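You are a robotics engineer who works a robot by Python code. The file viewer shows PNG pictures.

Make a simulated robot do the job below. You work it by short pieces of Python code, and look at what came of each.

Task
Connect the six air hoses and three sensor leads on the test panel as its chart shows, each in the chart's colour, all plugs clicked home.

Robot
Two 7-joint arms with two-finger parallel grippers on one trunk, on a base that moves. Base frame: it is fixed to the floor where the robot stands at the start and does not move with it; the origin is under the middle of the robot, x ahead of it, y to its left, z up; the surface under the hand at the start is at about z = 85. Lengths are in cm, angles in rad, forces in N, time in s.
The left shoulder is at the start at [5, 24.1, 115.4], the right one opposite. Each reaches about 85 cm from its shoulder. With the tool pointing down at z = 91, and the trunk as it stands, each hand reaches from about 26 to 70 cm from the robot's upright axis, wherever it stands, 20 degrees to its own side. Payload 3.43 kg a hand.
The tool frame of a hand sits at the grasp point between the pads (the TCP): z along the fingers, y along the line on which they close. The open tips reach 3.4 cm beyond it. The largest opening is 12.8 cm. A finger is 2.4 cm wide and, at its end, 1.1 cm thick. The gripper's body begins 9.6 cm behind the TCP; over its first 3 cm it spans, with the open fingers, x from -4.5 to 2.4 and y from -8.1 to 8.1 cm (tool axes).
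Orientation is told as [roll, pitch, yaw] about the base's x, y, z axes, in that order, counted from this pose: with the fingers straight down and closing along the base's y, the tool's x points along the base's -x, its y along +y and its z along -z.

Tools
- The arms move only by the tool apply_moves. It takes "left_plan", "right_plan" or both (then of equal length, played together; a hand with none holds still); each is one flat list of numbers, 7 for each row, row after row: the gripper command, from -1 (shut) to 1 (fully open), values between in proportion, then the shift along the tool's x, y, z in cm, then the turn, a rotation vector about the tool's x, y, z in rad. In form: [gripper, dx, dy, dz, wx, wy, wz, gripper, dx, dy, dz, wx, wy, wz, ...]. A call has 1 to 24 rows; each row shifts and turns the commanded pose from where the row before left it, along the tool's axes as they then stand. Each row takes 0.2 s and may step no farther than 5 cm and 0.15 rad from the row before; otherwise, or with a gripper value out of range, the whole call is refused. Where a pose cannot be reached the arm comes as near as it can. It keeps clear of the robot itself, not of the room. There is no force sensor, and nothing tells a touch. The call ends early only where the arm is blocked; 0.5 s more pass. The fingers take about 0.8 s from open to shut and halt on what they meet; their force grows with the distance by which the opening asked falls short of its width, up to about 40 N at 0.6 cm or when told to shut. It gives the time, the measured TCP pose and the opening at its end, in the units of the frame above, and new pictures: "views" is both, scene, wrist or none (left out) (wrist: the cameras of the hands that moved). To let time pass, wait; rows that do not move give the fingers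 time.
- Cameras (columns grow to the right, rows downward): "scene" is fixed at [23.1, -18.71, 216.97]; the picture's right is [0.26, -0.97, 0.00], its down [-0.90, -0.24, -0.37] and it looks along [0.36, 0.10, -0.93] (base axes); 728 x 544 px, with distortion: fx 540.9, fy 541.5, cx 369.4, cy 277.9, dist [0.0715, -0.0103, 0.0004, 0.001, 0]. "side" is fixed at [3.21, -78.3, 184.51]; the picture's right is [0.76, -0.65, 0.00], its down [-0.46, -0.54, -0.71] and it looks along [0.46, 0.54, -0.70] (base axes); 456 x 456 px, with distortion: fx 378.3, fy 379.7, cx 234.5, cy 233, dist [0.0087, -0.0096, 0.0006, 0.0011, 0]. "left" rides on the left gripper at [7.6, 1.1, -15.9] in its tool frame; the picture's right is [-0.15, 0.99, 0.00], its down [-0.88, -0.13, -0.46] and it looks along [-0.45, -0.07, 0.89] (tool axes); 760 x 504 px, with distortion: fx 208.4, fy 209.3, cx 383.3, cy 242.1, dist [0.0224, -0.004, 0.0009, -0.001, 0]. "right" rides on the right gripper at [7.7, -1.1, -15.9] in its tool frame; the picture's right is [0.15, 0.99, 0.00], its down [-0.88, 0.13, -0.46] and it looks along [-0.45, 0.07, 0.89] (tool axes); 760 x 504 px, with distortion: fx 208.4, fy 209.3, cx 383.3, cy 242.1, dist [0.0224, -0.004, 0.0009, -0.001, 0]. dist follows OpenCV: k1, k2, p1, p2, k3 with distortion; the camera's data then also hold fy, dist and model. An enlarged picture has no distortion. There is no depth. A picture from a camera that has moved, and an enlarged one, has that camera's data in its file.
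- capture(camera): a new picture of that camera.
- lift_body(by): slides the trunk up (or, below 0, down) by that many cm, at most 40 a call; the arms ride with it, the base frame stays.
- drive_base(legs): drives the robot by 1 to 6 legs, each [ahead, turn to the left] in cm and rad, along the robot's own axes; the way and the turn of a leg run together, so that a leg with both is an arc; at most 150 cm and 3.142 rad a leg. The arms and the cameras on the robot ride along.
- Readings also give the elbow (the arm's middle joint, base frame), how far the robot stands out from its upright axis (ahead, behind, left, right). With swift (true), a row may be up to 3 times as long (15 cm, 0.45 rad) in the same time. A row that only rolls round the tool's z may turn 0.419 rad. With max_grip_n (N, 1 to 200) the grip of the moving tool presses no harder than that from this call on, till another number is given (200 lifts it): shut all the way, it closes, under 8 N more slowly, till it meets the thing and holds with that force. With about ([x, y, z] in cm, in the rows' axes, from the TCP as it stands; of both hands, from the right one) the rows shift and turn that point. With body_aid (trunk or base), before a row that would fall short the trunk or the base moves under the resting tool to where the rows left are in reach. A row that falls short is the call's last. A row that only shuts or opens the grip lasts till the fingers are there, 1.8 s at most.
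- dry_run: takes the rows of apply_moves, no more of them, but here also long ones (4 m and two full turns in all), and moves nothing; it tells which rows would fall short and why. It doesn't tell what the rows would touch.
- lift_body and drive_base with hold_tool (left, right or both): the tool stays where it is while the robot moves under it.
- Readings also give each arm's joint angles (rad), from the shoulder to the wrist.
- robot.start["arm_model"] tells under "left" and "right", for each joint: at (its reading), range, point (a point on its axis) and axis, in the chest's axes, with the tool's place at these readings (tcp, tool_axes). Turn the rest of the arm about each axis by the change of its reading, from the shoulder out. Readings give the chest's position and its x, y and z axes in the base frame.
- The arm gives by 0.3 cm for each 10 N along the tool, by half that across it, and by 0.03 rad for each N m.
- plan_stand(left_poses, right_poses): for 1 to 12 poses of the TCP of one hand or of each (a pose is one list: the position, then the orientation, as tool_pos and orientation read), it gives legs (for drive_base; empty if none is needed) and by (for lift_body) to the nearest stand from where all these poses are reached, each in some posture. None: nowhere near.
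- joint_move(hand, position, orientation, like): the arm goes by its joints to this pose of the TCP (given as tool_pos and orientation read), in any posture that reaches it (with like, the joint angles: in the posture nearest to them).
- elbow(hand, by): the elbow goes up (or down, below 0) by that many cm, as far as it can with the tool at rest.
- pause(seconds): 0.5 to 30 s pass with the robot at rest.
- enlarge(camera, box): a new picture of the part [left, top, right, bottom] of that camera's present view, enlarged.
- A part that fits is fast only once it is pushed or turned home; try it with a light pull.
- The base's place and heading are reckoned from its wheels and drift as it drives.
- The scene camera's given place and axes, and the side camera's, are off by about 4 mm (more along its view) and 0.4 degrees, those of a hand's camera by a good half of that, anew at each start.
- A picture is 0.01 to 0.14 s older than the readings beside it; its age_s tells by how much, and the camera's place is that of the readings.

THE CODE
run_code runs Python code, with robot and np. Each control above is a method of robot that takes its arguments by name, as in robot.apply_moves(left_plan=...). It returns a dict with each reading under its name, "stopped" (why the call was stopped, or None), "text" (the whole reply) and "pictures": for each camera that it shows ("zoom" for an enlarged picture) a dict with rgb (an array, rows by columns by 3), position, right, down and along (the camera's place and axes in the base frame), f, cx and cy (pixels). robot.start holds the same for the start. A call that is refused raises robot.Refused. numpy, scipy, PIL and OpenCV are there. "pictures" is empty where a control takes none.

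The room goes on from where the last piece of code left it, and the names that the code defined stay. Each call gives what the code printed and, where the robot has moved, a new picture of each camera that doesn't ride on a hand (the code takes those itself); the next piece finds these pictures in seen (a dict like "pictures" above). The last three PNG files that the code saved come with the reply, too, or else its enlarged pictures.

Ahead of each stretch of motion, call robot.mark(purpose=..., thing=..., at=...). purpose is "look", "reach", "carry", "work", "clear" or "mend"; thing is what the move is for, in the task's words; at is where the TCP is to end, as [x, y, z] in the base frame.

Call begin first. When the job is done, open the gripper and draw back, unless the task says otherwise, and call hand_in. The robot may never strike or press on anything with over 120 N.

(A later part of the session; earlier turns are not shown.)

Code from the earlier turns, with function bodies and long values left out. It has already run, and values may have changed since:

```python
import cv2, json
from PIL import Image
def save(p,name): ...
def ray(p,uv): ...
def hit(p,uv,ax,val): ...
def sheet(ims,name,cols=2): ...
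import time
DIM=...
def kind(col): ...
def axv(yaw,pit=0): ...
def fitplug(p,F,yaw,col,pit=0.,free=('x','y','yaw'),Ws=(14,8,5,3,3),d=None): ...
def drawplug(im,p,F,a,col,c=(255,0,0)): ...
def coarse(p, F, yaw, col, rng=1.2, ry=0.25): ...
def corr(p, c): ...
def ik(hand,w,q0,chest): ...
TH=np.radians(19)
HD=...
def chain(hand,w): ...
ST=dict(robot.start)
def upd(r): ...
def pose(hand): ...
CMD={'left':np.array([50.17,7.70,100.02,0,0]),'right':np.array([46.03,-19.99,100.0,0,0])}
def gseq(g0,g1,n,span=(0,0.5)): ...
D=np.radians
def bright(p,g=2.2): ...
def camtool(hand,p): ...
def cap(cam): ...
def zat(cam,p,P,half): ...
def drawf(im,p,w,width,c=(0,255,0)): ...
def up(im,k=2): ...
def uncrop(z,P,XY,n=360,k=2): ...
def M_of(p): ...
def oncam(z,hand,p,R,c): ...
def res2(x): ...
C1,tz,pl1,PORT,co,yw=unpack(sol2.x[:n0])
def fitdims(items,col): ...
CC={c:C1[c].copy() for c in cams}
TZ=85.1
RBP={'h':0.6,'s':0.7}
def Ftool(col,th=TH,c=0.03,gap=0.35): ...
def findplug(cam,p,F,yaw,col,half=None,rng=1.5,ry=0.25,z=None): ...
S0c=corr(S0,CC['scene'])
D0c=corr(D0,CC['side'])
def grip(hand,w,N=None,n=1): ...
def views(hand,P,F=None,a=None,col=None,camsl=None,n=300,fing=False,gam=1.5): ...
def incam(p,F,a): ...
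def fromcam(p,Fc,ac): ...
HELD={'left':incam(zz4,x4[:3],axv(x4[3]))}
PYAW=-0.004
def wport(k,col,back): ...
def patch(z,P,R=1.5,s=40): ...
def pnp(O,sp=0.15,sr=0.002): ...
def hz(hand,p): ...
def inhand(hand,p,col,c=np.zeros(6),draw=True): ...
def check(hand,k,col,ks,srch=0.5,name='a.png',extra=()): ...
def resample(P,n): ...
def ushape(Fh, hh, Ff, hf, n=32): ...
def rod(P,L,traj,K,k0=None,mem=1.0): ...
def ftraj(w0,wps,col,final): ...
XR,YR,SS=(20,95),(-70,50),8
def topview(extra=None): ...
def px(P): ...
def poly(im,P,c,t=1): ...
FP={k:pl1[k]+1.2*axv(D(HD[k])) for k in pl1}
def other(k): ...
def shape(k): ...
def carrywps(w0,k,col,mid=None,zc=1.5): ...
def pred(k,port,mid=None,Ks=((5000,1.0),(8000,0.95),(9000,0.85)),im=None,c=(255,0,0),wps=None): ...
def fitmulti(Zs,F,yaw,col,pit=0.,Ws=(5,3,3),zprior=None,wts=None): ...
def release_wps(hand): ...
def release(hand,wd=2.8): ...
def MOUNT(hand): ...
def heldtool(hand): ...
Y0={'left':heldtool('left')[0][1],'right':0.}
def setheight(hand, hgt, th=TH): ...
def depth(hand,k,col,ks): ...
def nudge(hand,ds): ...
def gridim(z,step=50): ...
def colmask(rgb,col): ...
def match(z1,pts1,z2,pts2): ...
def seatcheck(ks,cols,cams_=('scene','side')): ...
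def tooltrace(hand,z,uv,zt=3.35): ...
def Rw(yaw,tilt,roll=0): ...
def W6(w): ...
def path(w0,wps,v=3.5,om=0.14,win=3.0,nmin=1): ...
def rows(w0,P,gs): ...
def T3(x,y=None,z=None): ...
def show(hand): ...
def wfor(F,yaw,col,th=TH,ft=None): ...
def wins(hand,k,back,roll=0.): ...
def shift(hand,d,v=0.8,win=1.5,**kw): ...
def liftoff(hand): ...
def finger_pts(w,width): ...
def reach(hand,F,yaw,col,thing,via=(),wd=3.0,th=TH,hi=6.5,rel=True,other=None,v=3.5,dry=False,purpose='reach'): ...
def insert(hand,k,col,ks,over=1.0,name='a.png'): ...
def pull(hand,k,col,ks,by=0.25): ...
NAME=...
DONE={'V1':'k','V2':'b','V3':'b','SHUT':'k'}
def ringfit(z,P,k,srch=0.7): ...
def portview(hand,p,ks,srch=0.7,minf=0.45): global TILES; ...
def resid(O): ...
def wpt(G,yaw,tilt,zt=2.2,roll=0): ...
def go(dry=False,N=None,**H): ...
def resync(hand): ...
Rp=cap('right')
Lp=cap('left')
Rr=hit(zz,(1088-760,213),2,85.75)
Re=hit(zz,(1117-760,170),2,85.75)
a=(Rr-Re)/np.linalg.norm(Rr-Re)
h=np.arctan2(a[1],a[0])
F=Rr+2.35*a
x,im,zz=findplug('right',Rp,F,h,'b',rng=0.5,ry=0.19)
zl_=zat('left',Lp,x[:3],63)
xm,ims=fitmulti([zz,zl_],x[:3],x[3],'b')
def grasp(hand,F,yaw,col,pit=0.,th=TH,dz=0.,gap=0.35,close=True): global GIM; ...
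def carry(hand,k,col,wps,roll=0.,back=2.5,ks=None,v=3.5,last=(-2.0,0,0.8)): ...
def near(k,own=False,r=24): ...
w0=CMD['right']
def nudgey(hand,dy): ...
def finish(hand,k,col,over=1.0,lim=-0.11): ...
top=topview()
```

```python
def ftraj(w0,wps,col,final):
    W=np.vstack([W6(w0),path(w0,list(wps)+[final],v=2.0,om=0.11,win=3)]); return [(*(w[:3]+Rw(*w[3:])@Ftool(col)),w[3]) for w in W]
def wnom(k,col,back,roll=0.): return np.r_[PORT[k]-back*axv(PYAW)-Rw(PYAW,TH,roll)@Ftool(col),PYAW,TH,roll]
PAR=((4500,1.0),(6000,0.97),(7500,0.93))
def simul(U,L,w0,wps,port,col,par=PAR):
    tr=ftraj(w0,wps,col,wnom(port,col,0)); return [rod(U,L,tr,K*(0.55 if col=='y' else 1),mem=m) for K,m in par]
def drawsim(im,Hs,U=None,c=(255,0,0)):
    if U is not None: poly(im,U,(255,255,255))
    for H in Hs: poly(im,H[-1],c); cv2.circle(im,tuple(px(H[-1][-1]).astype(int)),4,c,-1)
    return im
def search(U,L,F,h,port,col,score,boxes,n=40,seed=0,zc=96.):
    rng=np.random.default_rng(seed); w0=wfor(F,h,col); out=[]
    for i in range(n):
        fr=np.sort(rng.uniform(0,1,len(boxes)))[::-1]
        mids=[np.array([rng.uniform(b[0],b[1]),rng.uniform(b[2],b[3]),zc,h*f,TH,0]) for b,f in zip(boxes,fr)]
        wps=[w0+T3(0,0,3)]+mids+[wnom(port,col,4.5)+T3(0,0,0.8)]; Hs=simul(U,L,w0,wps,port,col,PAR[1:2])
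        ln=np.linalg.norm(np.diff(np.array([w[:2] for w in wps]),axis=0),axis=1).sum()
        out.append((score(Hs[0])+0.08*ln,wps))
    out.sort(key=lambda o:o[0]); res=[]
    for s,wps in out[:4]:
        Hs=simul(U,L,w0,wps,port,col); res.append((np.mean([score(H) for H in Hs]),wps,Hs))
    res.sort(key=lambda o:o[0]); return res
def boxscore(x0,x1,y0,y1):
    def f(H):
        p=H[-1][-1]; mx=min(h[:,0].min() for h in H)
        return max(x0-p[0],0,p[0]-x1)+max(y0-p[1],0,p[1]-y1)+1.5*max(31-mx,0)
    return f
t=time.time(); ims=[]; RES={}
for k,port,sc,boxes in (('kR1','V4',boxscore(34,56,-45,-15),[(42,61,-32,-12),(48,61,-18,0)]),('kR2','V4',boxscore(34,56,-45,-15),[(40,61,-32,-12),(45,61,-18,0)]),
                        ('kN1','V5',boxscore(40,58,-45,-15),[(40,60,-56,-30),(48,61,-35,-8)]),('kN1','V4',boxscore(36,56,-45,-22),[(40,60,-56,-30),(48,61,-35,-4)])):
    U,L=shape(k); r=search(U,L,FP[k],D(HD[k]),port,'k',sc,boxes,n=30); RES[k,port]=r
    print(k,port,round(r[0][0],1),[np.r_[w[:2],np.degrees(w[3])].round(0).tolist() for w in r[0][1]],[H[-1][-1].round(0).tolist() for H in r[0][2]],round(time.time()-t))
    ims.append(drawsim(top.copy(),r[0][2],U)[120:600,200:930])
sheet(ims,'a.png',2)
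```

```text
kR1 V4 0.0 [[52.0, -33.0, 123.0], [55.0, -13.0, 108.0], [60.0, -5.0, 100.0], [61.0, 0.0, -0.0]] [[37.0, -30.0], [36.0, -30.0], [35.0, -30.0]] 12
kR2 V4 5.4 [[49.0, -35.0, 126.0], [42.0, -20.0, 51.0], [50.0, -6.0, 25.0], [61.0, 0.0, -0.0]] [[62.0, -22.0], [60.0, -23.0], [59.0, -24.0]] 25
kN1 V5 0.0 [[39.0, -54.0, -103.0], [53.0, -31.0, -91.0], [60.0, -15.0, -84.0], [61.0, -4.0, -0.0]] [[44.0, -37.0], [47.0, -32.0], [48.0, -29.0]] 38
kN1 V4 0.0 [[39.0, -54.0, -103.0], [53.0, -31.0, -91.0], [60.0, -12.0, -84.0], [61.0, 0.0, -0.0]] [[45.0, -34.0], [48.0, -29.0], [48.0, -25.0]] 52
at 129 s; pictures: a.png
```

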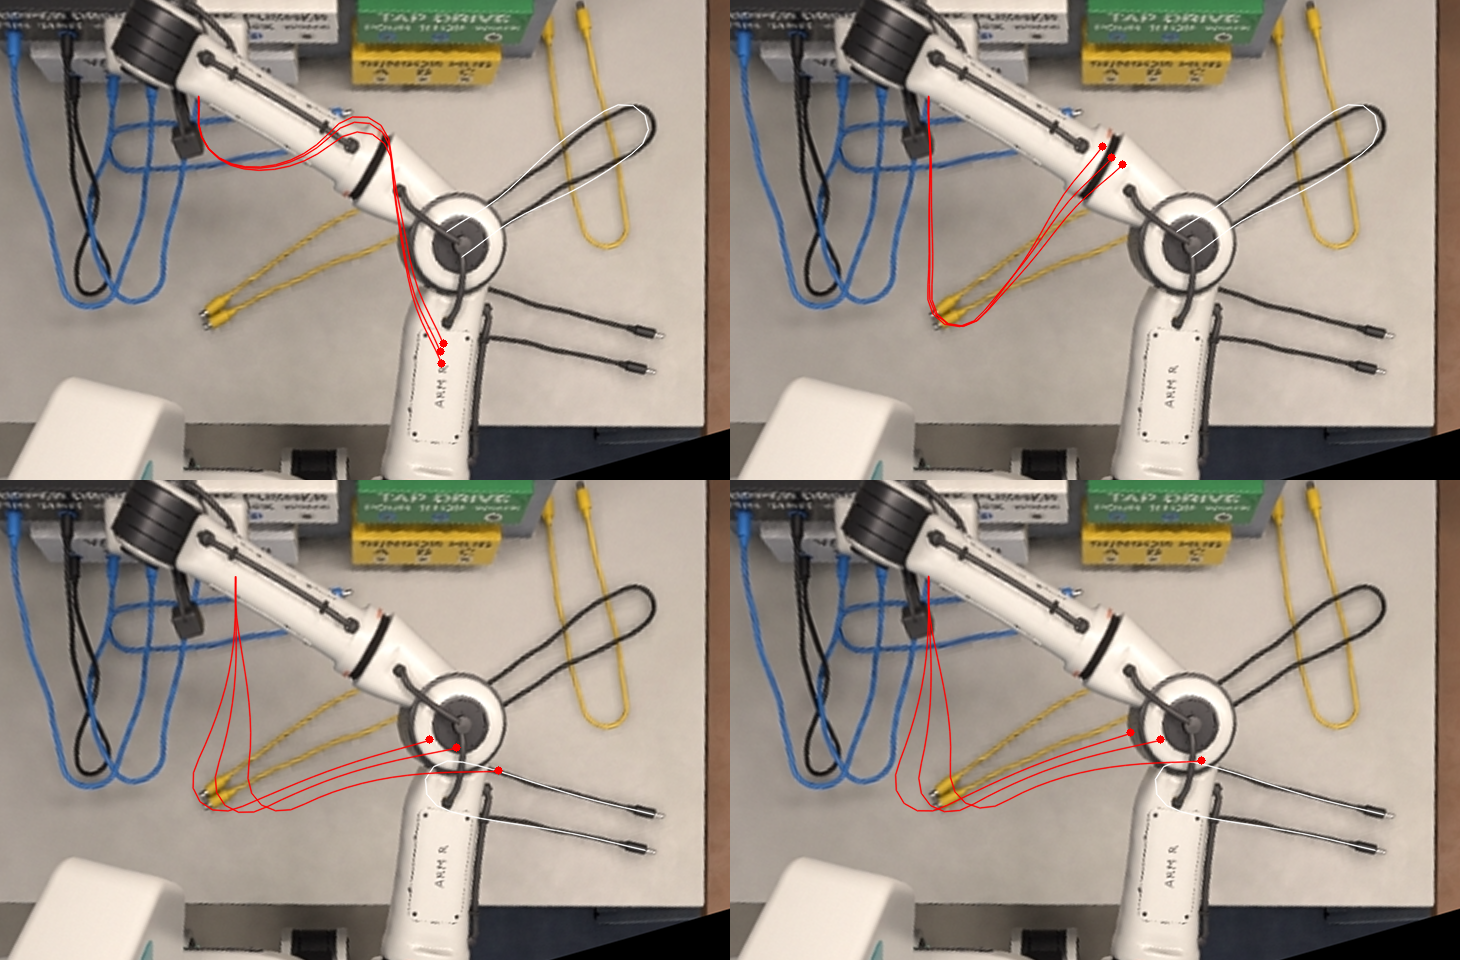

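```python
def search2(U,L,F,h,port,col,score,boxes,n=60,seed=0,zc=95.5,it=2):
    rng=np.random.default_rng(seed); w0=wfor(F,h,col); B=np.array(boxes,float); lo=B[:,0::2]; hi=B[:,1::2]; out=[]
    def mk(X): return [w0+T3(0,0,2.5)]+[np.array([x[0],x[1],zc,D(x[2]),TH,0]) for x in X]+[wnom(port,col,4.5)+T3(0,0,0.8)]
    def ev(X):
        wps=mk(X); ln=len(path(w0,wps,3.5,0.148,2)); return score(simul(U,L,w0,wps,port,col,PAR[1:2])[0])+0.25*ln
    for i in range(n): X=rng.uniform(lo,hi); out.append((ev(X),X))
    for j in range(it):
        out.sort(key=lambda o:o[0])
        for s,X in out[:4]:
            for _ in range(5): Y=np.clip(X+rng.normal(0,0.12,X.shape)*(hi-lo),lo,hi); out.append((ev(Y),Y))
    out.sort(key=lambda o:o[0]); res=[]
    for s,X in out[:4]:
        wps=mk(X); Hs=simul(U,L,w0,wps,port,col); res.append((np.mean([score(H) for H in Hs])+0.25*len(path(w0,wps,3.5,0.148,2)),X,Hs))
    res.sort(key=lambda o:o[0]); return res
U,L=shape('bP2'); t=time.time(); ims=[]
def scP(H):
    p=H[-1][-1]; mx=min(h[:,0].min() for h in H); return 2*max(p[0]-62,0)+max(p[1]+14,0)+1.5*max(33-mx,0)
r=search2(U,L,FP['bP2'],D(-84.7),'V6','b',scP,[(40,61,-32,-6,-110,20),(42,61,-34,-5,-90,50)],n=70)
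for s,X,Hs in r: print(round(s,1),X.round(0).tolist(),[H[-1][-1].round(0).tolist() for H in Hs]); ims.append(drawsim(top.copy(),Hs,U)[120:600,200:800])
print(time.time()-t); sheet(ims,'a.png',2)
```

```text
5.4 [[50.0, -31.0, -80.0], [43.0, -24.0, -56.0]] [[61.0, -19.0], [62.0, -19.0], [63.0, -18.0]]
5.8 [[53.0, -29.0, -82.0], [42.0, -22.0, -47.0]] [[61.0, -19.0], [62.0, -19.0], [64.0, -18.0]]
6.1 [[53.0, -30.0, -62.0], [42.0, -21.0, -43.0]] [[61.0, -19.0], [62.0, -19.0], [64.0, -18.0]]
6.5 [[57.0, -31.0, -77.0], [43.0, -16.0, -46.0]] [[61.0, -18.0], [62.0, -18.0], [65.0, -17.0]]
37.42837047576904
at 129 s; pictures: a.png
```

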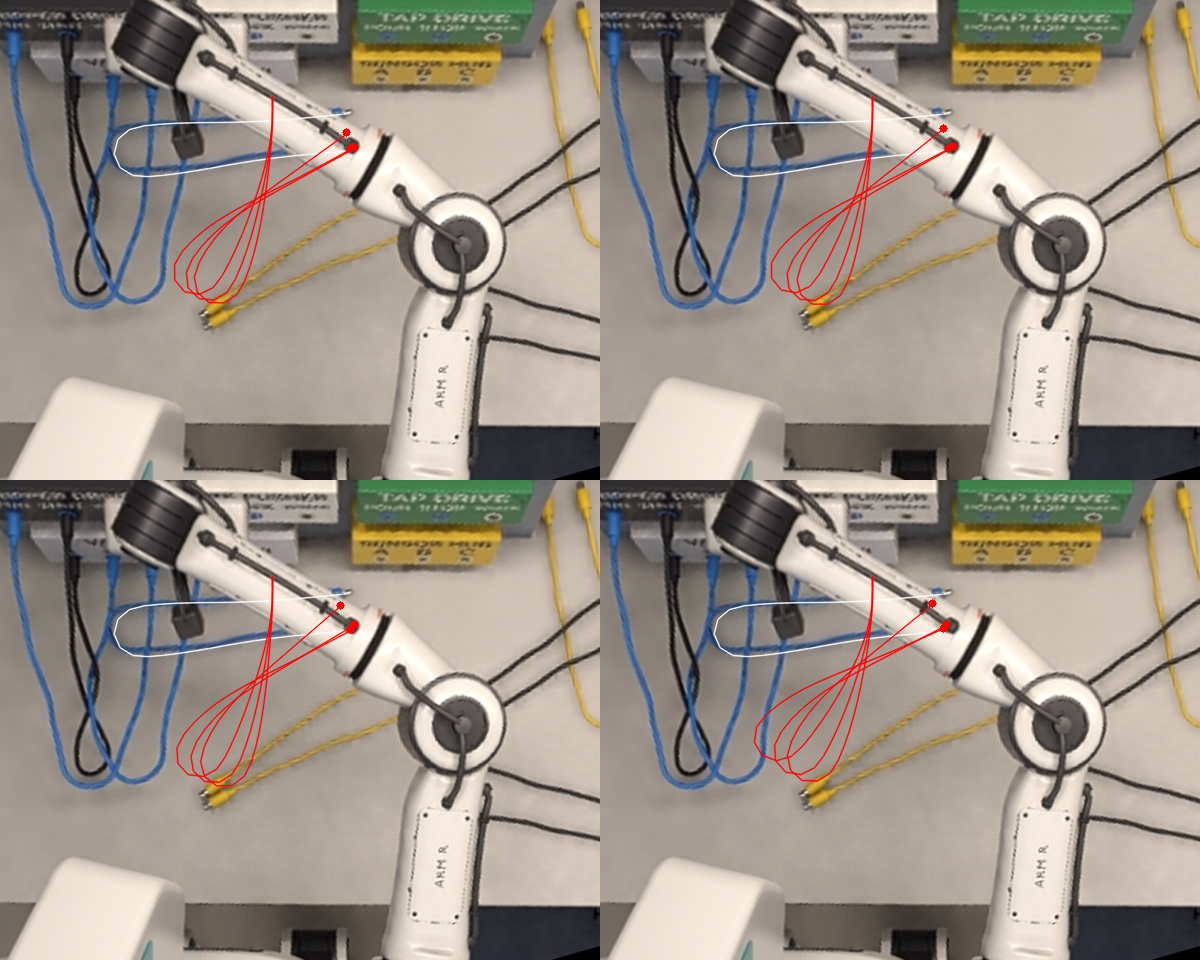

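```python
import inspect
top=topview(); Image.fromarray(gridim(top) if False else top).save('a.png'); print(top.shape,XR,YR,SS)
```

```text
(600, 960, 3) (20, 95) (-70, 50) 8
at 129 s; pictures: a.png
```

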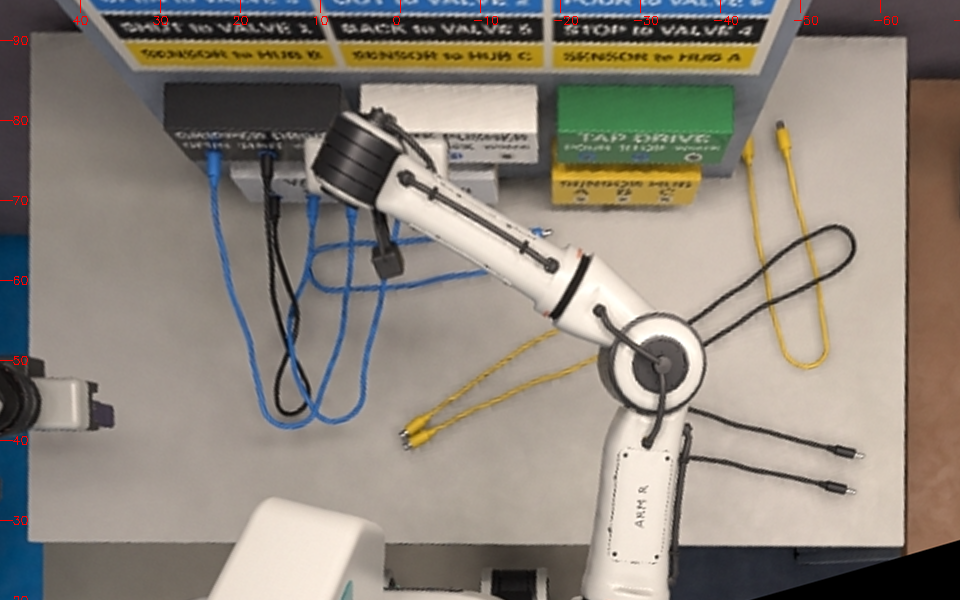

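```python
ps=corr(cap('scene'),CC['scene']) if False else None
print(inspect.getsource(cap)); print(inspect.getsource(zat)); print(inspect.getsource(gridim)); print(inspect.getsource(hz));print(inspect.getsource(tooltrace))
z1=zat('side',D0c,np.array([56,-3,94.]),60); z2=zat('scene',S0c,np.array([56,-3,94.]),90)
Image.fromarray(gridim(bright(z1,1.3))).save('a.png'); Image.fromarray(gridim(bright(z2,1.3))).save('b.png')
```

```text
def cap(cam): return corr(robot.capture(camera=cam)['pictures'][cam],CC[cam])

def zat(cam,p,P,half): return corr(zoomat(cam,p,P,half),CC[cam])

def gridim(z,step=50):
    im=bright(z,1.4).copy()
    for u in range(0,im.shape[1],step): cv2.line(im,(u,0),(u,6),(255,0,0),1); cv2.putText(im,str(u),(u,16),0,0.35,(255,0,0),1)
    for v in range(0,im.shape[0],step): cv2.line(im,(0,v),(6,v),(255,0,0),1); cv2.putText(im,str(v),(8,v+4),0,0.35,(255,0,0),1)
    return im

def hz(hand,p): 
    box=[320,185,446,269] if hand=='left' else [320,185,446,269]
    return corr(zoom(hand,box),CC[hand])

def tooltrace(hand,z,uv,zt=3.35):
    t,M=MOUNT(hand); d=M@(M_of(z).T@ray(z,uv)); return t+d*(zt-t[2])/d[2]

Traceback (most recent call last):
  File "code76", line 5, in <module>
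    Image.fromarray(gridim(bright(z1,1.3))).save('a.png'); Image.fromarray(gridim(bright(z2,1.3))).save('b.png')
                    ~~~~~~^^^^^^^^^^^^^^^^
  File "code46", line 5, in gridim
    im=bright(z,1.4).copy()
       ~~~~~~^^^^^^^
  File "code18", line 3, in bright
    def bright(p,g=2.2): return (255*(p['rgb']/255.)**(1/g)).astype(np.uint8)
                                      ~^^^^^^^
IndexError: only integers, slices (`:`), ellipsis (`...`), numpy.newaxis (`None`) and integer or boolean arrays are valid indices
at 129 s; pictures: 805_zoom.png, 806_zoom.png
```

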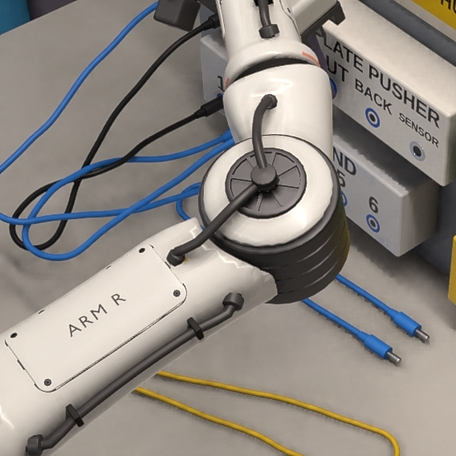

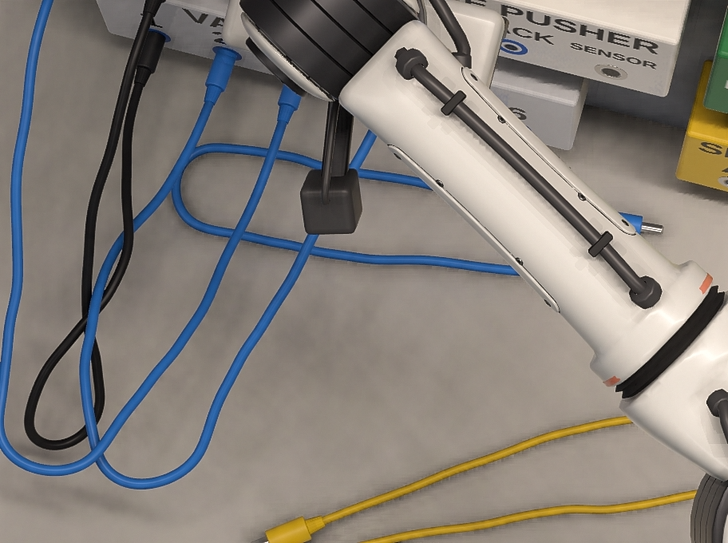

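```python
# OUT hose in scene zoom, and in right hand cam
pr=cap('right'); save(pr,'a.png')
pts=[(372,135),(355,168),(315,240),(292,275),(268,308),(243,345),(225,380),(212,420),(198,460),(150,487)]
for uv in pts:
    print(uv,[np.round(hit(z2,uv,z),1).tolist() for z in (104,100,96,92)])
for yaw in (-85,-78,-73,-68):
    for th in (19,14):
        w=wfor([61.4,-18.2,TZ+0.6],D(yaw),'b',D(th)); R=Rw(*w[3:])
        print(yaw,th,'tcp',np.round(w[:3],1),'cam',np.round(w[:3]+R@[7.7,-1.1,-15.9],1),'hous',[np.round(w[:3]+R@[a,b,c],1).tolist() for a in(-4.5,2.4) for b in (6.2,) for c in(-9.6,-15)])
```

```text
Traceback (most recent call last):
  File "code77", line 6, in <module>
    print(uv,[np.round(hit(z2,uv,z),1).tolist() for z in (104,100,96,92)])
                       ~~~^^^^^^^^^
TypeError: hit() missing 1 required positional argument: 'val'
at 129 s; pictures: a.png
```

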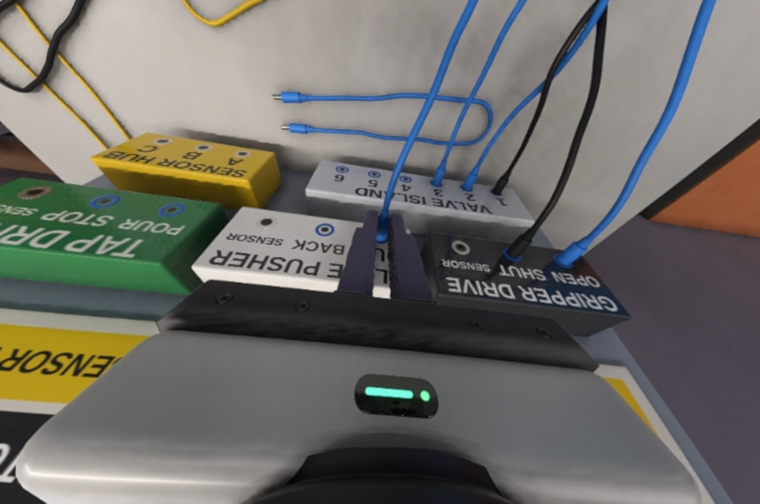

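```python
ph=[(386,215),(390,190),(405,155),(420,122),(435,90),(447,57),(460,28),(472,0)]
print(np.round(match(z2,pts[:8],pr,ph),1))
for yaw in (-85,-78,-73,-68):
    for th in (19,14):
        w=wfor([61.4,-18.2,TZ+0.6],D(yaw),'b',D(th)); R=Rw(*w[3:])
        print(yaw,th,'tcp',np.round(w[:3],1),'cam',np.round(w[:3]+R@[7.7,-1.1,-15.9],1),'hous',[np.round(w[:3]+R@[a,b,c],1).tolist() for a in(-4.5,2.4) for b in (6.2,) for c in(-9.6,-15)])
FPn={}
for k in ('bP1','bP2'):
    x,im,zz=findplug('right',pr,FP[k],D(HD[k]),'b',rng=0.8)
    x,im,zz=findplug('side',D0c,FP[k],D(HD[k]),'b',rng=0.8)
    print(FP[k],HD[k])
```

```text
[[ 64.5  -1.   93.8   0. ]
 [ 68.2   2.1  75.2   0. ]
 [ 62.6   3.3  75.    1.2]
 [ 55.8   1.6  90.4   0. ]
 [ 57.3   5.   75.    2.9]
 [ 52.    4.   85.9   5.5]
 [ 51.5   5.9  77.    4.4]
 [ 43.7   1.2 103.9   6.4]]
-85 19 tcp [ 61.2 -15.6  88.7] cam [ 59.   -3.3 101.3] hous [[67.4, -16.2, 99.3], [67.3, -14.5, 104.4], [66.9, -9.7, 97.0], [66.7, -8.0, 102.1]]
-85 14 tcp [ 61.2 -15.9  88.7] cam [ 59.1  -4.7 102.3] hous [[67.6, -17.4, 99.1], [67.4, -16.1, 104.4], [67.0, -10.7, 97.5], [66.9, -9.4, 102.7]]
-78 19 tcp [ 60.9 -15.7  88.7] cam [ 57.2  -3.7 101.3] hous [[67.2, -15.5, 99.3], [66.8, -13.8, 104.4], [65.8, -9.1, 97.0], [65.4, -7.4, 102.1]]
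-78 14 tcp [ 60.9 -15.9  88.7] cam [ 57.5  -5.1 102.3] hous [[67.4, -16.6, 99.1], [67.1, -15.3, 104.4], [66.0, -10.1, 97.5], [65.7, -8.8, 102.7]]
-73 19 tcp [ 60.6 -15.7  88.7] cam [ 55.9  -4.1 101.3] hous [[66.9, -15.0, 99.3], [66.4, -13.3, 104.4], [65.0, -8.8, 97.0], [64.5, -7.1, 102.1]]
-73 14 tcp [ 60.7 -16.   88.7] cam [ 56.4  -5.5 102.3] hous [[67.2, -16.1, 99.1], [66.9, -14.9, 104.4], [65.3, -9.7, 97.5], [64.9, -8.5, 102.7]]
-68 19 tcp [ 60.4 -15.8  88.7] cam [ 54.7  -4.7 101.3] hous [[66.6, -14.5, 99.3], [65.9, -12.9, 104.4], [64.2, -8.5, 97.0], [63.5, -6.8, 102.1]]
-68 14 tcp [ 60.5 -16.   88.7] cam [ 55.3  -6.  102.3] hous [[67.0, -15.6, 99.1], [66.5, -14.4, 104.4], [64.5, -9.4, 97.5], [64.0, -8.2, 102.7]]
right plug [ 65.72 -17.7   85.7 ] -85.3 res 0.34
side plug [ 65.74 -17.66  85.7 ] -85.2 res 0.07
[ 65.76 -17.7   85.72] -84.6
right plug [ 61.89 -17.98  85.7 ] -82.8 res 0.27
side plug [ 61.93 -17.95  85.7 ] -82.5 res 0.08
[ 61.17 -18.06  85.72] -84.7
at 129 s; pictures: 809_zoom.png, 810_zoom.png, 811_zoom.png
```

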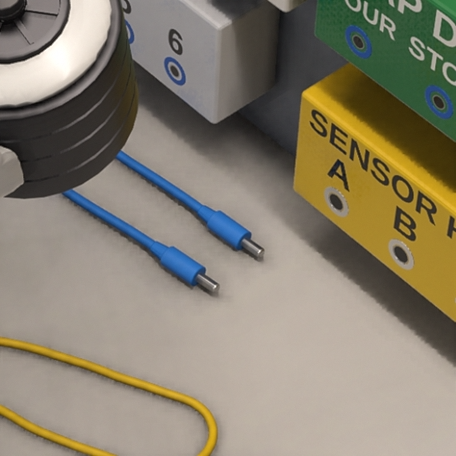

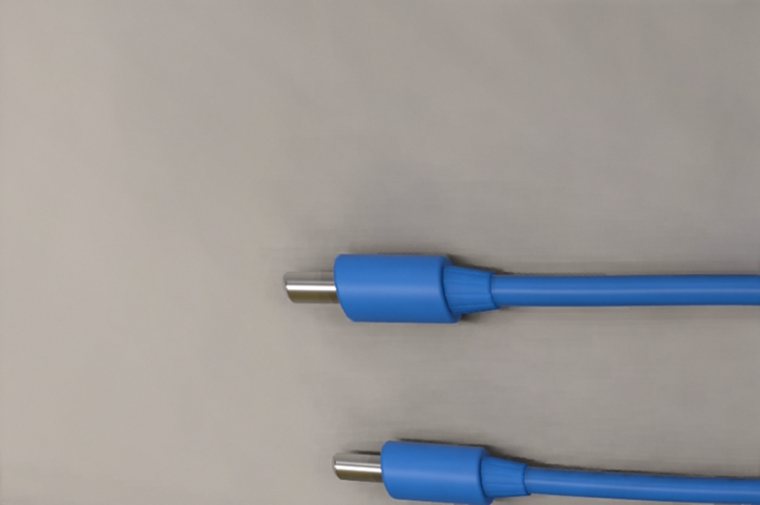

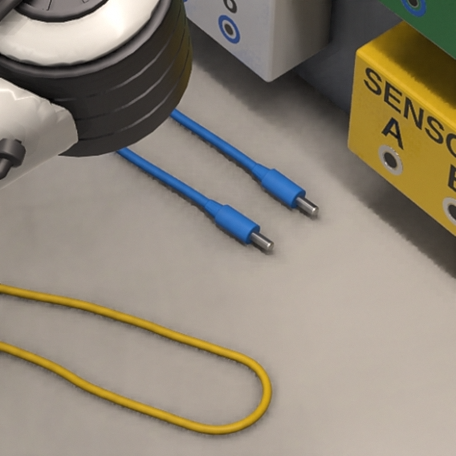

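```python
t,M=MOUNT('right')
def toolray(p,uv): return M@(M_of(p).T@ray(p,uv))
for uv in [(18,470),(717,462),(157,322),(598,368),(205,281),(560,338),(160,335),(600,378)]:
    d=toolray(pr,uv); print(uv,[np.round(t+d*(xx-t[0])/d[0],1).tolist() for xx in (2.4,3.0)])
for uv in pts[:7]:
    print(uv,[np.round(hit(z2,uv,2,z),1).tolist() for z in (104,101,98,95)])
FP['bP1']=np.array([65.73,-17.68,85.7]);HD['bP1']=-85.2;FP['bP2']=np.array([61.9,-17.97,85.7]);HD['bP2']=-82.6
print(PAR)
U,L=shape('bP2'); w0=wfor(FP['bP2'],D(-82.6),'b')
wps=[w0+T3(0,0,2.5),W6([50,-31,95.5,D(-80),TH,0]),W6([43,-24,95.5,D(-56),TH,0]),wnom('V6','b',4.5)+T3(0,0,0.8)]
Hs=simul(U,L,w0,wps,'V6','b'); im=top.copy()
for H in Hs[1:2]:
    for h in H[::5]: poly(im,h,(0,255,0))
drawsim(im,Hs,U); Image.fromarray(im).save('a.png')
```

```text
(18, 470) [[2.4, -5.7, -14.4], [3.0, -5.2, -14.5]]
(717, 462) [[2.4, 7.2, -13.7], [3.0, 6.2, -13.9]]
(157, 322) [[2.4, -6.2, -11.6], [3.0, -5.6, -12.1]]
(598, 368) [[2.4, 6.3, -11.7], [3.0, 5.5, -12.1]]
(205, 281) [[2.4, -6.3, -9.9], [3.0, -5.7, -10.6]]
(560, 338) [[2.4, 5.9, -10.7], [3.0, 5.1, -11.3]]
(160, 335) [[2.4, -5.8, -12.0], [3.0, -5.3, -12.4]]
(600, 378) [[2.4, 6.0, -12.0], [3.0, 5.2, -12.4]]
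(372, 135) [[61.0, -2.5, 104.0], [62.0, -2.1, 101.0], [63.0, -1.6, 98.0], [64.1, -1.2, 95.0]]
(355, 168) [[58.9, -2.1, 104.0], [59.9, -1.7, 101.0], [60.9, -1.2, 98.0], [61.8, -0.8, 95.0]]
(315, 240) [[54.5, -1.2, 104.0], [55.3, -0.7, 101.0], [56.2, -0.3, 98.0], [57.0, 0.2, 95.0]]
(292, 275) [[52.3, -0.6, 104.0], [53.1, -0.1, 101.0], [53.9, 0.4, 98.0], [54.6, 0.9, 95.0]]
(268, 308) [[50.2, 0.1, 104.0], [50.9, 0.6, 101.0], [51.7, 1.1, 98.0], [52.4, 1.6, 95.0]]
(243, 345) [[48.0, 0.8, 104.0], [48.6, 1.3, 101.0], [49.3, 1.9, 98.0], [50.0, 2.4, 95.0]]
(225, 380) [[45.9, 1.2, 104.0], [46.5, 1.7, 101.0], [47.2, 2.2, 98.0], [47.8, 2.8, 95.0]]
((4500, 1.0), (6000, 0.97), (7500, 0.93))
at 129 s; pictures: a.png
```

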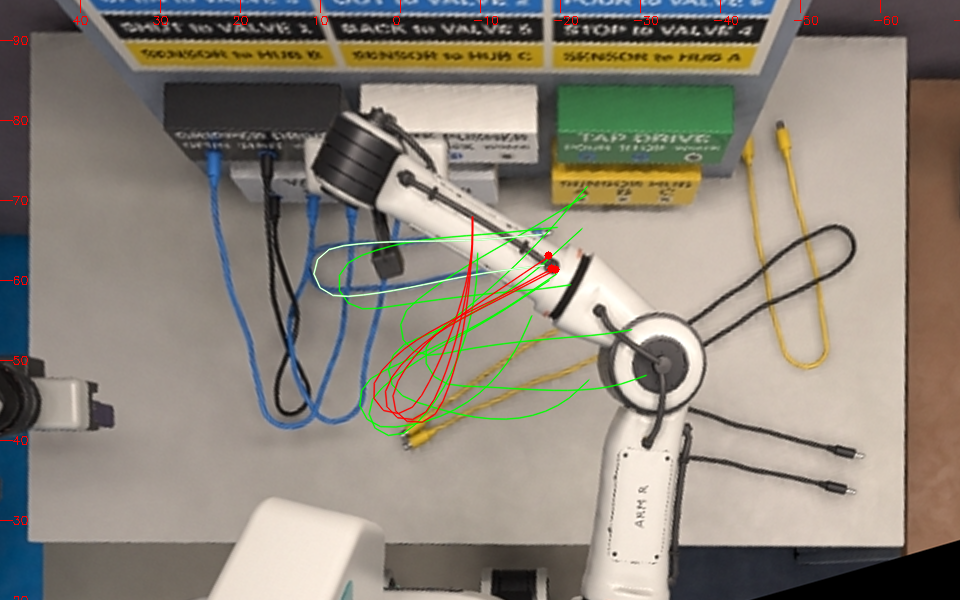

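```python
def wgr(F,pyaw,hyaw,col,off=0.,th=TH,dz=0.,gap=0.35):
    C=np.array([F[0],F[1],TZ+RBP[kind(col)]+dz])-1.5*axv(pyaw); F2=C+1.5*axv(hyaw)+off*axv(hyaw+np.pi/2)
    return wfor(F2,hyaw,col,th,Ftool(col,th,gap=gap))
wg=wgr(FP['bP2'],D(-82.6),D(-71),'b',off=-0.35); print(wg)
R=Rw(*wg[3:]); print([np.round(wg[:3]+R@[a,b,c],1).tolist() for a in(-4.5,2.4) for b in (6.5,) for c in(-9.6,-12.5,-16)],wg[:3]+R@[7.7,-1.1,-15.9])
spec=dict(wps=[liftoff('right'),W6([59,-10,109,D(-25),TH,0]),W6([57.5,-15.5,99,D(-58),TH,0]),wg+T3(-1.6,0,5.5),(wg+T3(-0.7,0,3.0),2)],g=3.2,v=3.5,om=0.148,win=2.5)
PP=go(dry=True,right=spec)['right']
for w in PP:
    R=Rw(*w[3:]); print(np.round(w[:3],1),round(np.degrees(w[3])),'maxx',round(max((w[:3]+R@[a,b,c])[0] for a in(-4.5,2.4) for b in (-6.5,6.5) for c in(-9.6,-16)),1),'cam',np.round(w[:3]+R@[7.7,-1.1,-15.9],1))
```

```text
[ 61.02 -15.56  88.74  -1.24   0.33   0.  ]
[[67.5, -14.5, 99.3], [67.2, -13.6, 102.0], [66.9, -12.5, 105.3], [65.4, -8.3, 97.0], [65.1, -7.5, 99.8], [64.7, -6.4, 103.1]] [ 55.92  -4.14 101.26]
rows 14 every row is in reach
[ 64.6  -2.9 107.5] 0 maxx 65.7 cam [ 52.1  -3.9 120. ]
[ 63.9  -2.9 108.6] 0 maxx 65.1 cam [ 51.5  -3.9 121.1]
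[ 62.8  -3.7 109.6] -3 maxx 64.3 cam [ 50.3  -4.1 122.1]
[ 61.6  -5.4 109.8] -9 maxx 63.7 cam [ 49.1  -4.5 122.3]
[ 60.3  -7.8 109.3] -17 maxx 63.3 cam [ 48.   -5.1 121.9]
[ 59.2  -9.8 108.2] -26 maxx 63.1 cam [ 47.5  -5.4 120.7]
[ 58.6 -11.5 106.2] -34 maxx 63.2 cam [ 47.7  -5.4 118.7]
[ 58.2 -12.9 103.7] -43 maxx 63.4 cam [ 48.3  -5.3 116.2]
[ 57.9 -14.3 101.1] -51 maxx 63.6 cam [ 49.2  -5.3 113.6]
[ 58.1 -15.2  98.4] -59 maxx 64.3 cam [ 50.8  -5.  110.9]
[ 58.9 -15.5  95.6] -66 maxx 65.3 cam [ 52.9  -4.6 108.2]
[ 59.7 -15.6  93.3] -70 maxx 66.2 cam [ 54.5  -4.2 105.9]
[ 60.2 -15.6  92.1] -71 maxx 66.7 cam [ 55.1  -4.1 104.6]
[ 60.3 -15.6  91.7] -71 maxx 66.8 cam [ 55.2  -4.1 104.3]
at 129 s; pictures: scene, side
```

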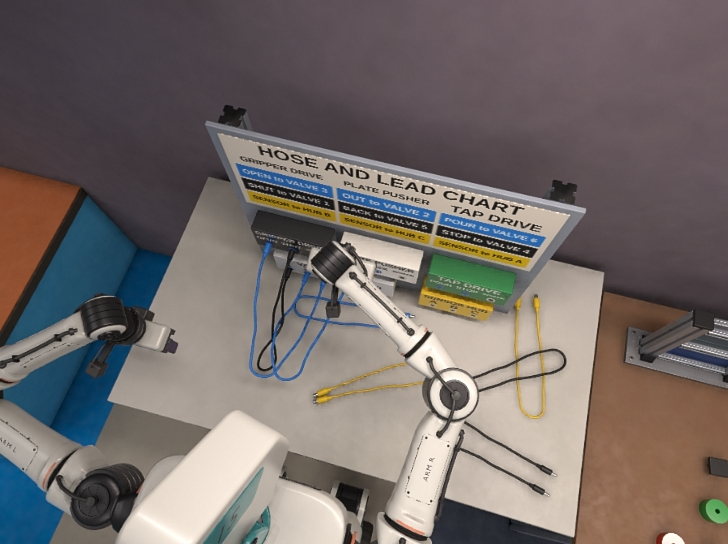

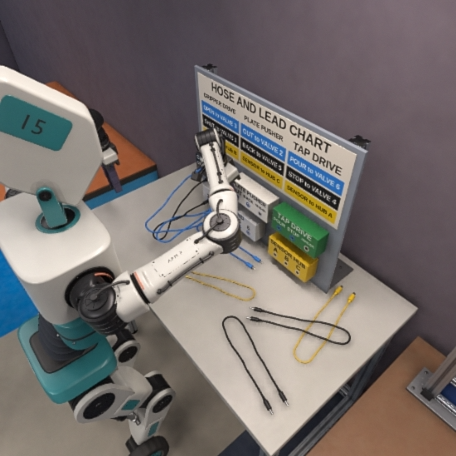

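```python
release('right',2.8)
robot.mark(purpose='reach',thing='blue hose plug (for VALVE 6)',at=wg[:3].tolist()); go(right=spec)
p=cap('right'); x,im,zz=findplug('right',p,FP['bP2'],D(-82.6),'b',rng=0.8)
Image.fromarray(im).save('a.png'); save(p,'b.png')
zs=zat('side',D0c,np.array([62,-12,100.]),60); zc=zat('scene',S0c,np.array([62,-10,102.]),70); sheet([bright(zs,1.3),bright(zc,1.3)],'c.png',2)
```

```text
right cmd [ 64.8   -2.88 107.12] [-0.23 19.05  0.  ] err [-0.07  0.04  0.07] [0.002, -0.001, -0.001] w 2.86 q [ 1.8   0.18 -1.45  1.24  1.44 -1.63  1.05] elb [41.75, -27.88, 122.66] t 129.6
right cmd [ 60.32 -15.56  91.74] [-71.  19.   0.] err [ 0.01  0.1  -0.04] [-0.003, 0.001, -0.0] w 3.15 q [ 1.64  0.36 -1.72  1.42  1.41 -1.68  2.29] elb [41.57, -33.03, 116.89] t 132.8
right plug [ 61.84 -17.75  85.7 ] -82.6 res 0.27
at 133 s; pictures: scene, side, a.png, b.png, c.png
```

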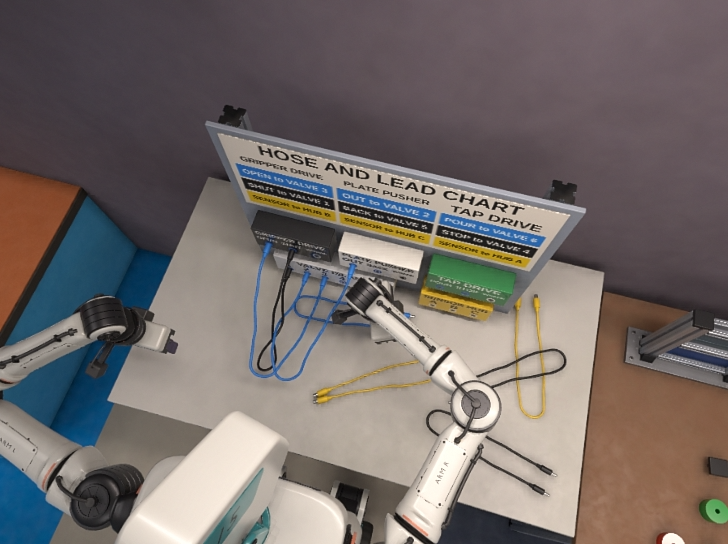

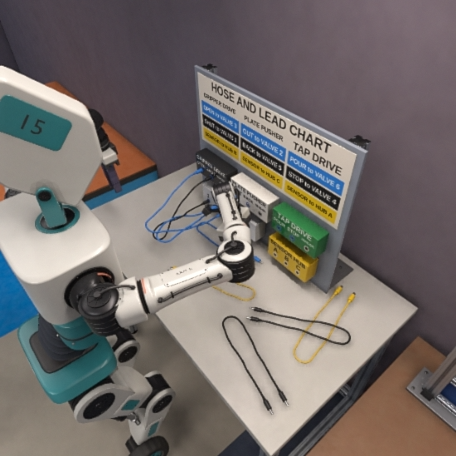

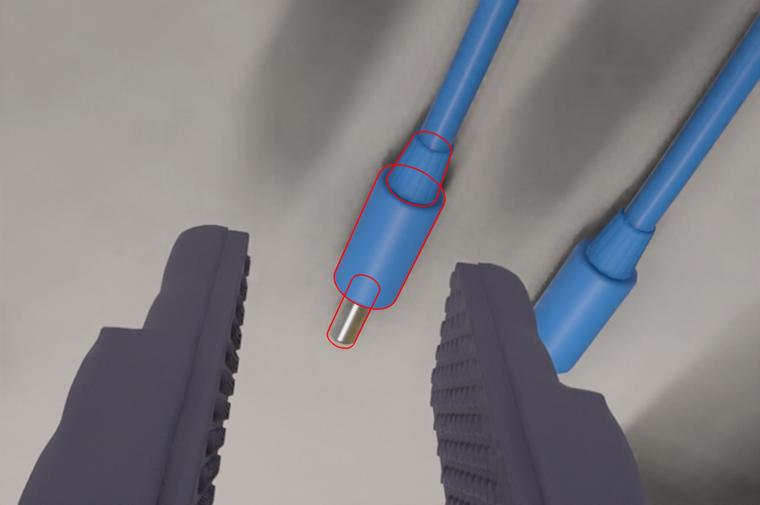

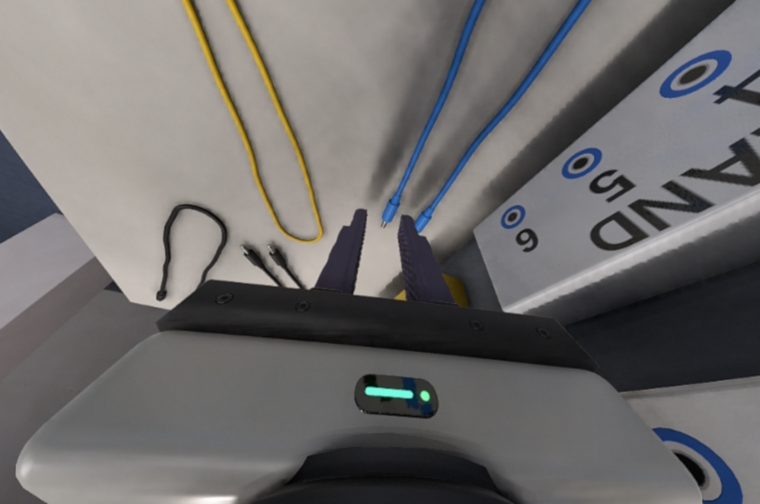

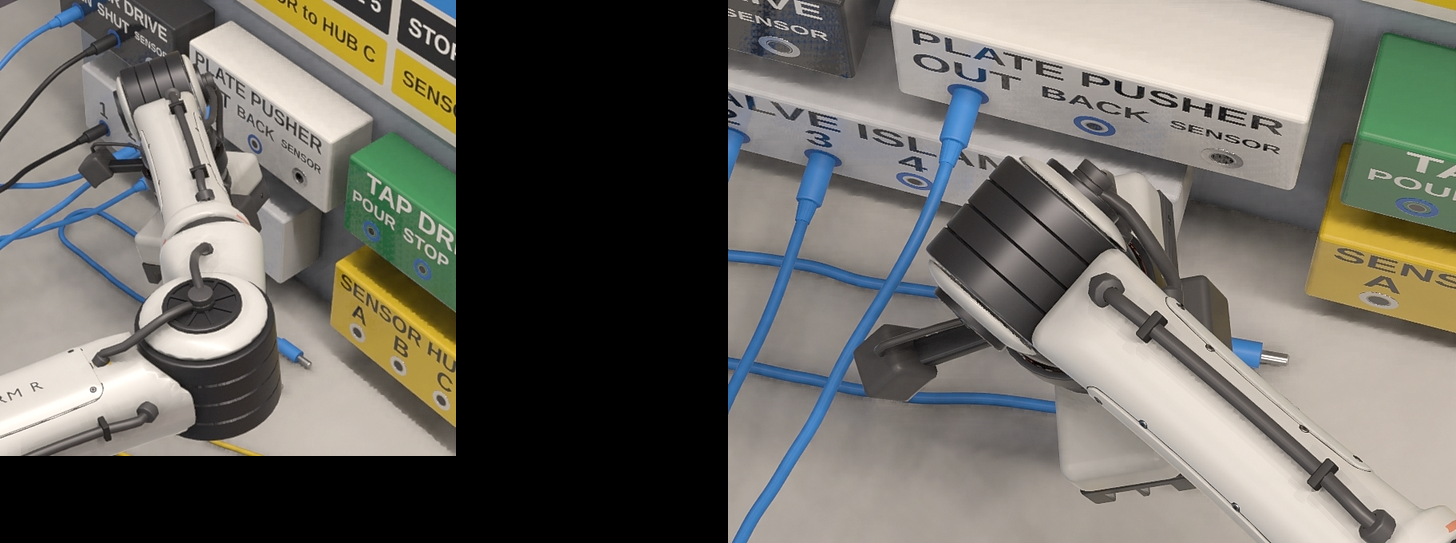

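```python
def grasp(hand,F,yaw,col,pit=0.,th=TH,dz=0.,gap=0.35,hyaw=None,off=0.,direct=False):
    hy=yaw if hyaw is None else hyaw
    wg=wgr(F,yaw,hy,col,off,th,dz,gap); wg[3]+=2*np.pi*np.round((CMD[hand][3]-wg[3])/(2*np.pi))
    d=wg-CMD[hand]; wps=[wg]
    if (np.linalg.norm(d[:2])>0.5 or abs(d[3])>0.08) and not direct: wps=[wg+T3(0,0,min(2.3,-d[2]-0.6)),wg]
    if np.abs(d[:3]).max()>0.08 or abs(d[3])>0.02: go(**{hand:dict(wps=wps,v=1.5,win=1.6)})
    ez=ST[hand+'_tool_pos'][2]-wg[2]
    p=cap(hand); zz=hz(hand,p); F0=np.array(F,float)
    F1,h1=coarse(zz,F0,yaw,col,0.6,0.07); x,e=fitplug(zz,F1,h1,col,pit=pit,Ws=(5,3,3)); print('at grasp',x[:3]-F0,np.degrees(x[3]-yaw),e)
    C=x[:3]-1.5*axv(x[3],pit); Fc,ac=incam(zz,C+1.5*axv(hy,pit),axv(hy,pit)); t,M=MOUNT(hand); Ft=t+M@Fc; at=M@ac; print('in tool',Ft,at,'nominal',Ftool(col,th))
    global GIM; GIM=drawplug(bright(zz,1.4),zz,x[:3],axv(x[3],pit),col)
    if np.linalg.norm(x[:2]-F0[:2])>0.45 or abs(x[3]-yaw)>0.12:
        Image.fromarray(GIM).save('a.png'); raise RuntimeError('plug not where expected')
    u=np.array([-np.sin(th),0,-np.cos(th)]); hn=u@Ftool(col,th)+(F0[2]-TZ-RBP[kind(col)]-dz); hg=0.55*hn+0.25*(u@Ft)+0.2*(hn-ez)
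    HELD[hand]=(Fc,ac); setheight(hand,hg,th); Ft=t+M@HELD[hand][0]
    Ft[1]=Y0[hand]; at[1]=0; at/=np.linalg.norm(at); HELD[hand]=(M.T@(Ft-t),M.T@at); print('held',Ft)
    grip(hand,0); wd=ST[hand+'_width']; ims=inhand(hand,cap(hand),col); sheet(ims,'b.png',2)
    if abs(wd-(2*RBP[kind(col)]-0.07))>0.15: raise RuntimeError('odd grip width')
    return ims
ims=grasp('right',x[:3],x[3],'b',hyaw=D(-71.5),off=-0.3); Image.fromarray(GIM).save('a.png')
```

```text
right cmd [ 61.01 -15.33  88.74] [-71.5  19.    0. ] err [0.07 0.01 0.03] [0.0, 0.001, -0.001] w 3.15 q [ 1.59  0.34 -1.75  1.38  1.37 -1.62  2.29] elb [41.64, -32.47, 115.62] t 134.1
at grasp [ 0.18 -0.18  0.  ] 0.08821598534615538 0.4953031221263075
in tool [-1.69  0.26  3.84] [-0.95  0.    0.32] nominal [-1.46  0.    3.71]
held [-1.67  0.07  3.8 ]
right cmd [ 61.01 -15.33  88.74] [-71.5  19.    0. ] err [0.08 0.02 0.05] [-0.002, -0.001, -0.001] w 1.11 q [ 1.59  0.34 -1.75  1.37  1.37 -1.62  2.29] elb [41.64, -32.47, 115.62] t 134.8
at 135 s; pictures: scene, side, b.png, a.png
```

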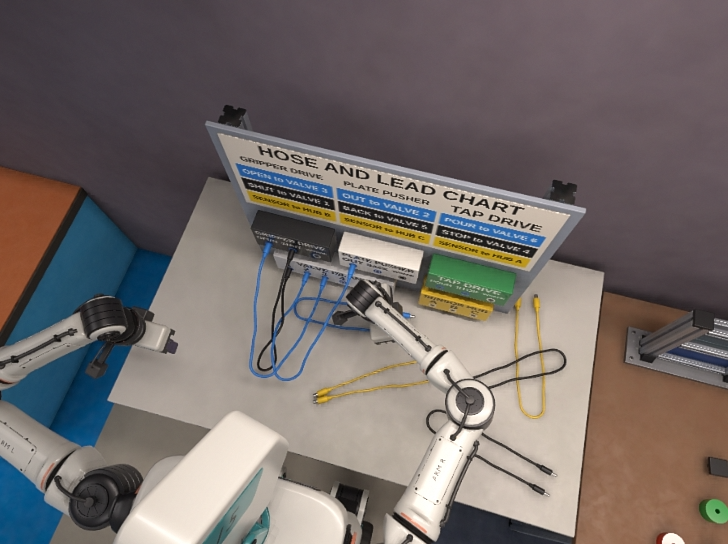

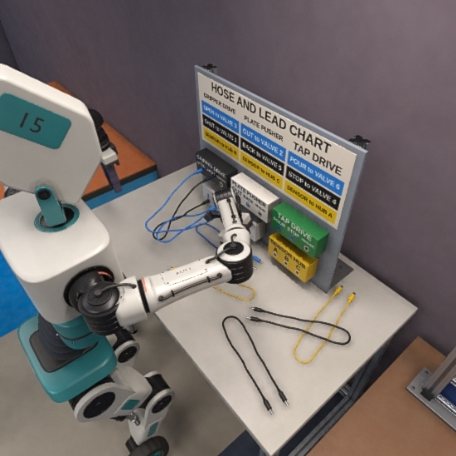

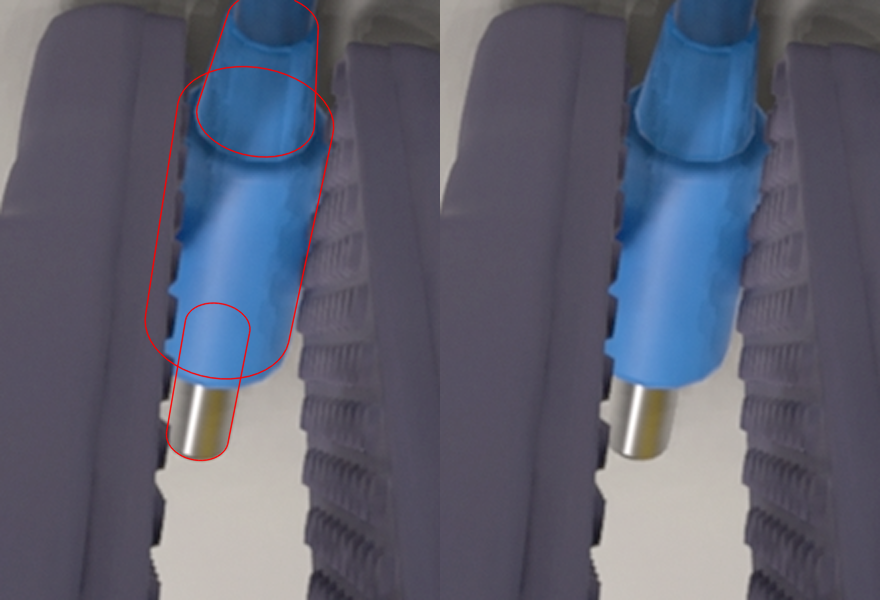

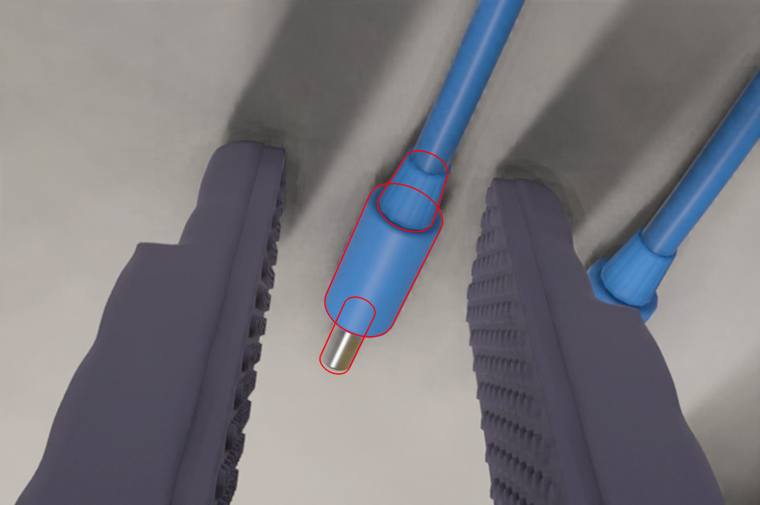

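```python
nudge('right',0.04)
F=carry('right','V6','b',[(CMD['right']+T3(-1.2,-0.8,2.5),2),W6([50,-31,95.5,D(-80),TH,0]),W6([43,-24,95.5,D(-56),TH,0])],roll=D(10),last=(-2.5,-1.0,0.8))
```

```text
rows 21 every row is in reach
right cmd [62.6  -9.58 94.55] [-0.23 18.95 10.  ] err [-0.04  0.16  0.02] [-0.007, 0.001, -0.003] w 1.11 q [ 1.62  0.56 -1.62  1.64  1.39 -1.25  1.16] elb [39.22, -38.81, 117.29] t 139.5
used {'SHUT': 0.58, 'STOP': 0.56, 'V1': 0.68, 'V2': 0.68, 'V3': 0.67, 'V4': 1.0, 'V6': 0.5, 'A': 1.0, 'B': 1.0, 'C': 1.0} c [0.03 0.09 0.03] [ 0.04 -0.1  -0.03]
plug-port (pnp) [-2.4   0.03  0.08] axis [ 1. -0. -0.] (stated) [-2.47  0.03  0.05]
{'SHUT': [0.05, -0.01], 'STOP': [0.01, 0.03], 'V1': [0.01, -0.01], 'V2': [-0.0, -0.0], 'V3': [-0.0, 0.01], 'V4': [-0.02, 0.01], 'V6': [-0.01, 0.02], 'A': [-0.01, -0.01], 'B': [-0.01, -0.01], 'C': [0.03, -0.01]}
at 139 s; pictures: scene, side, a.png, c.png
```

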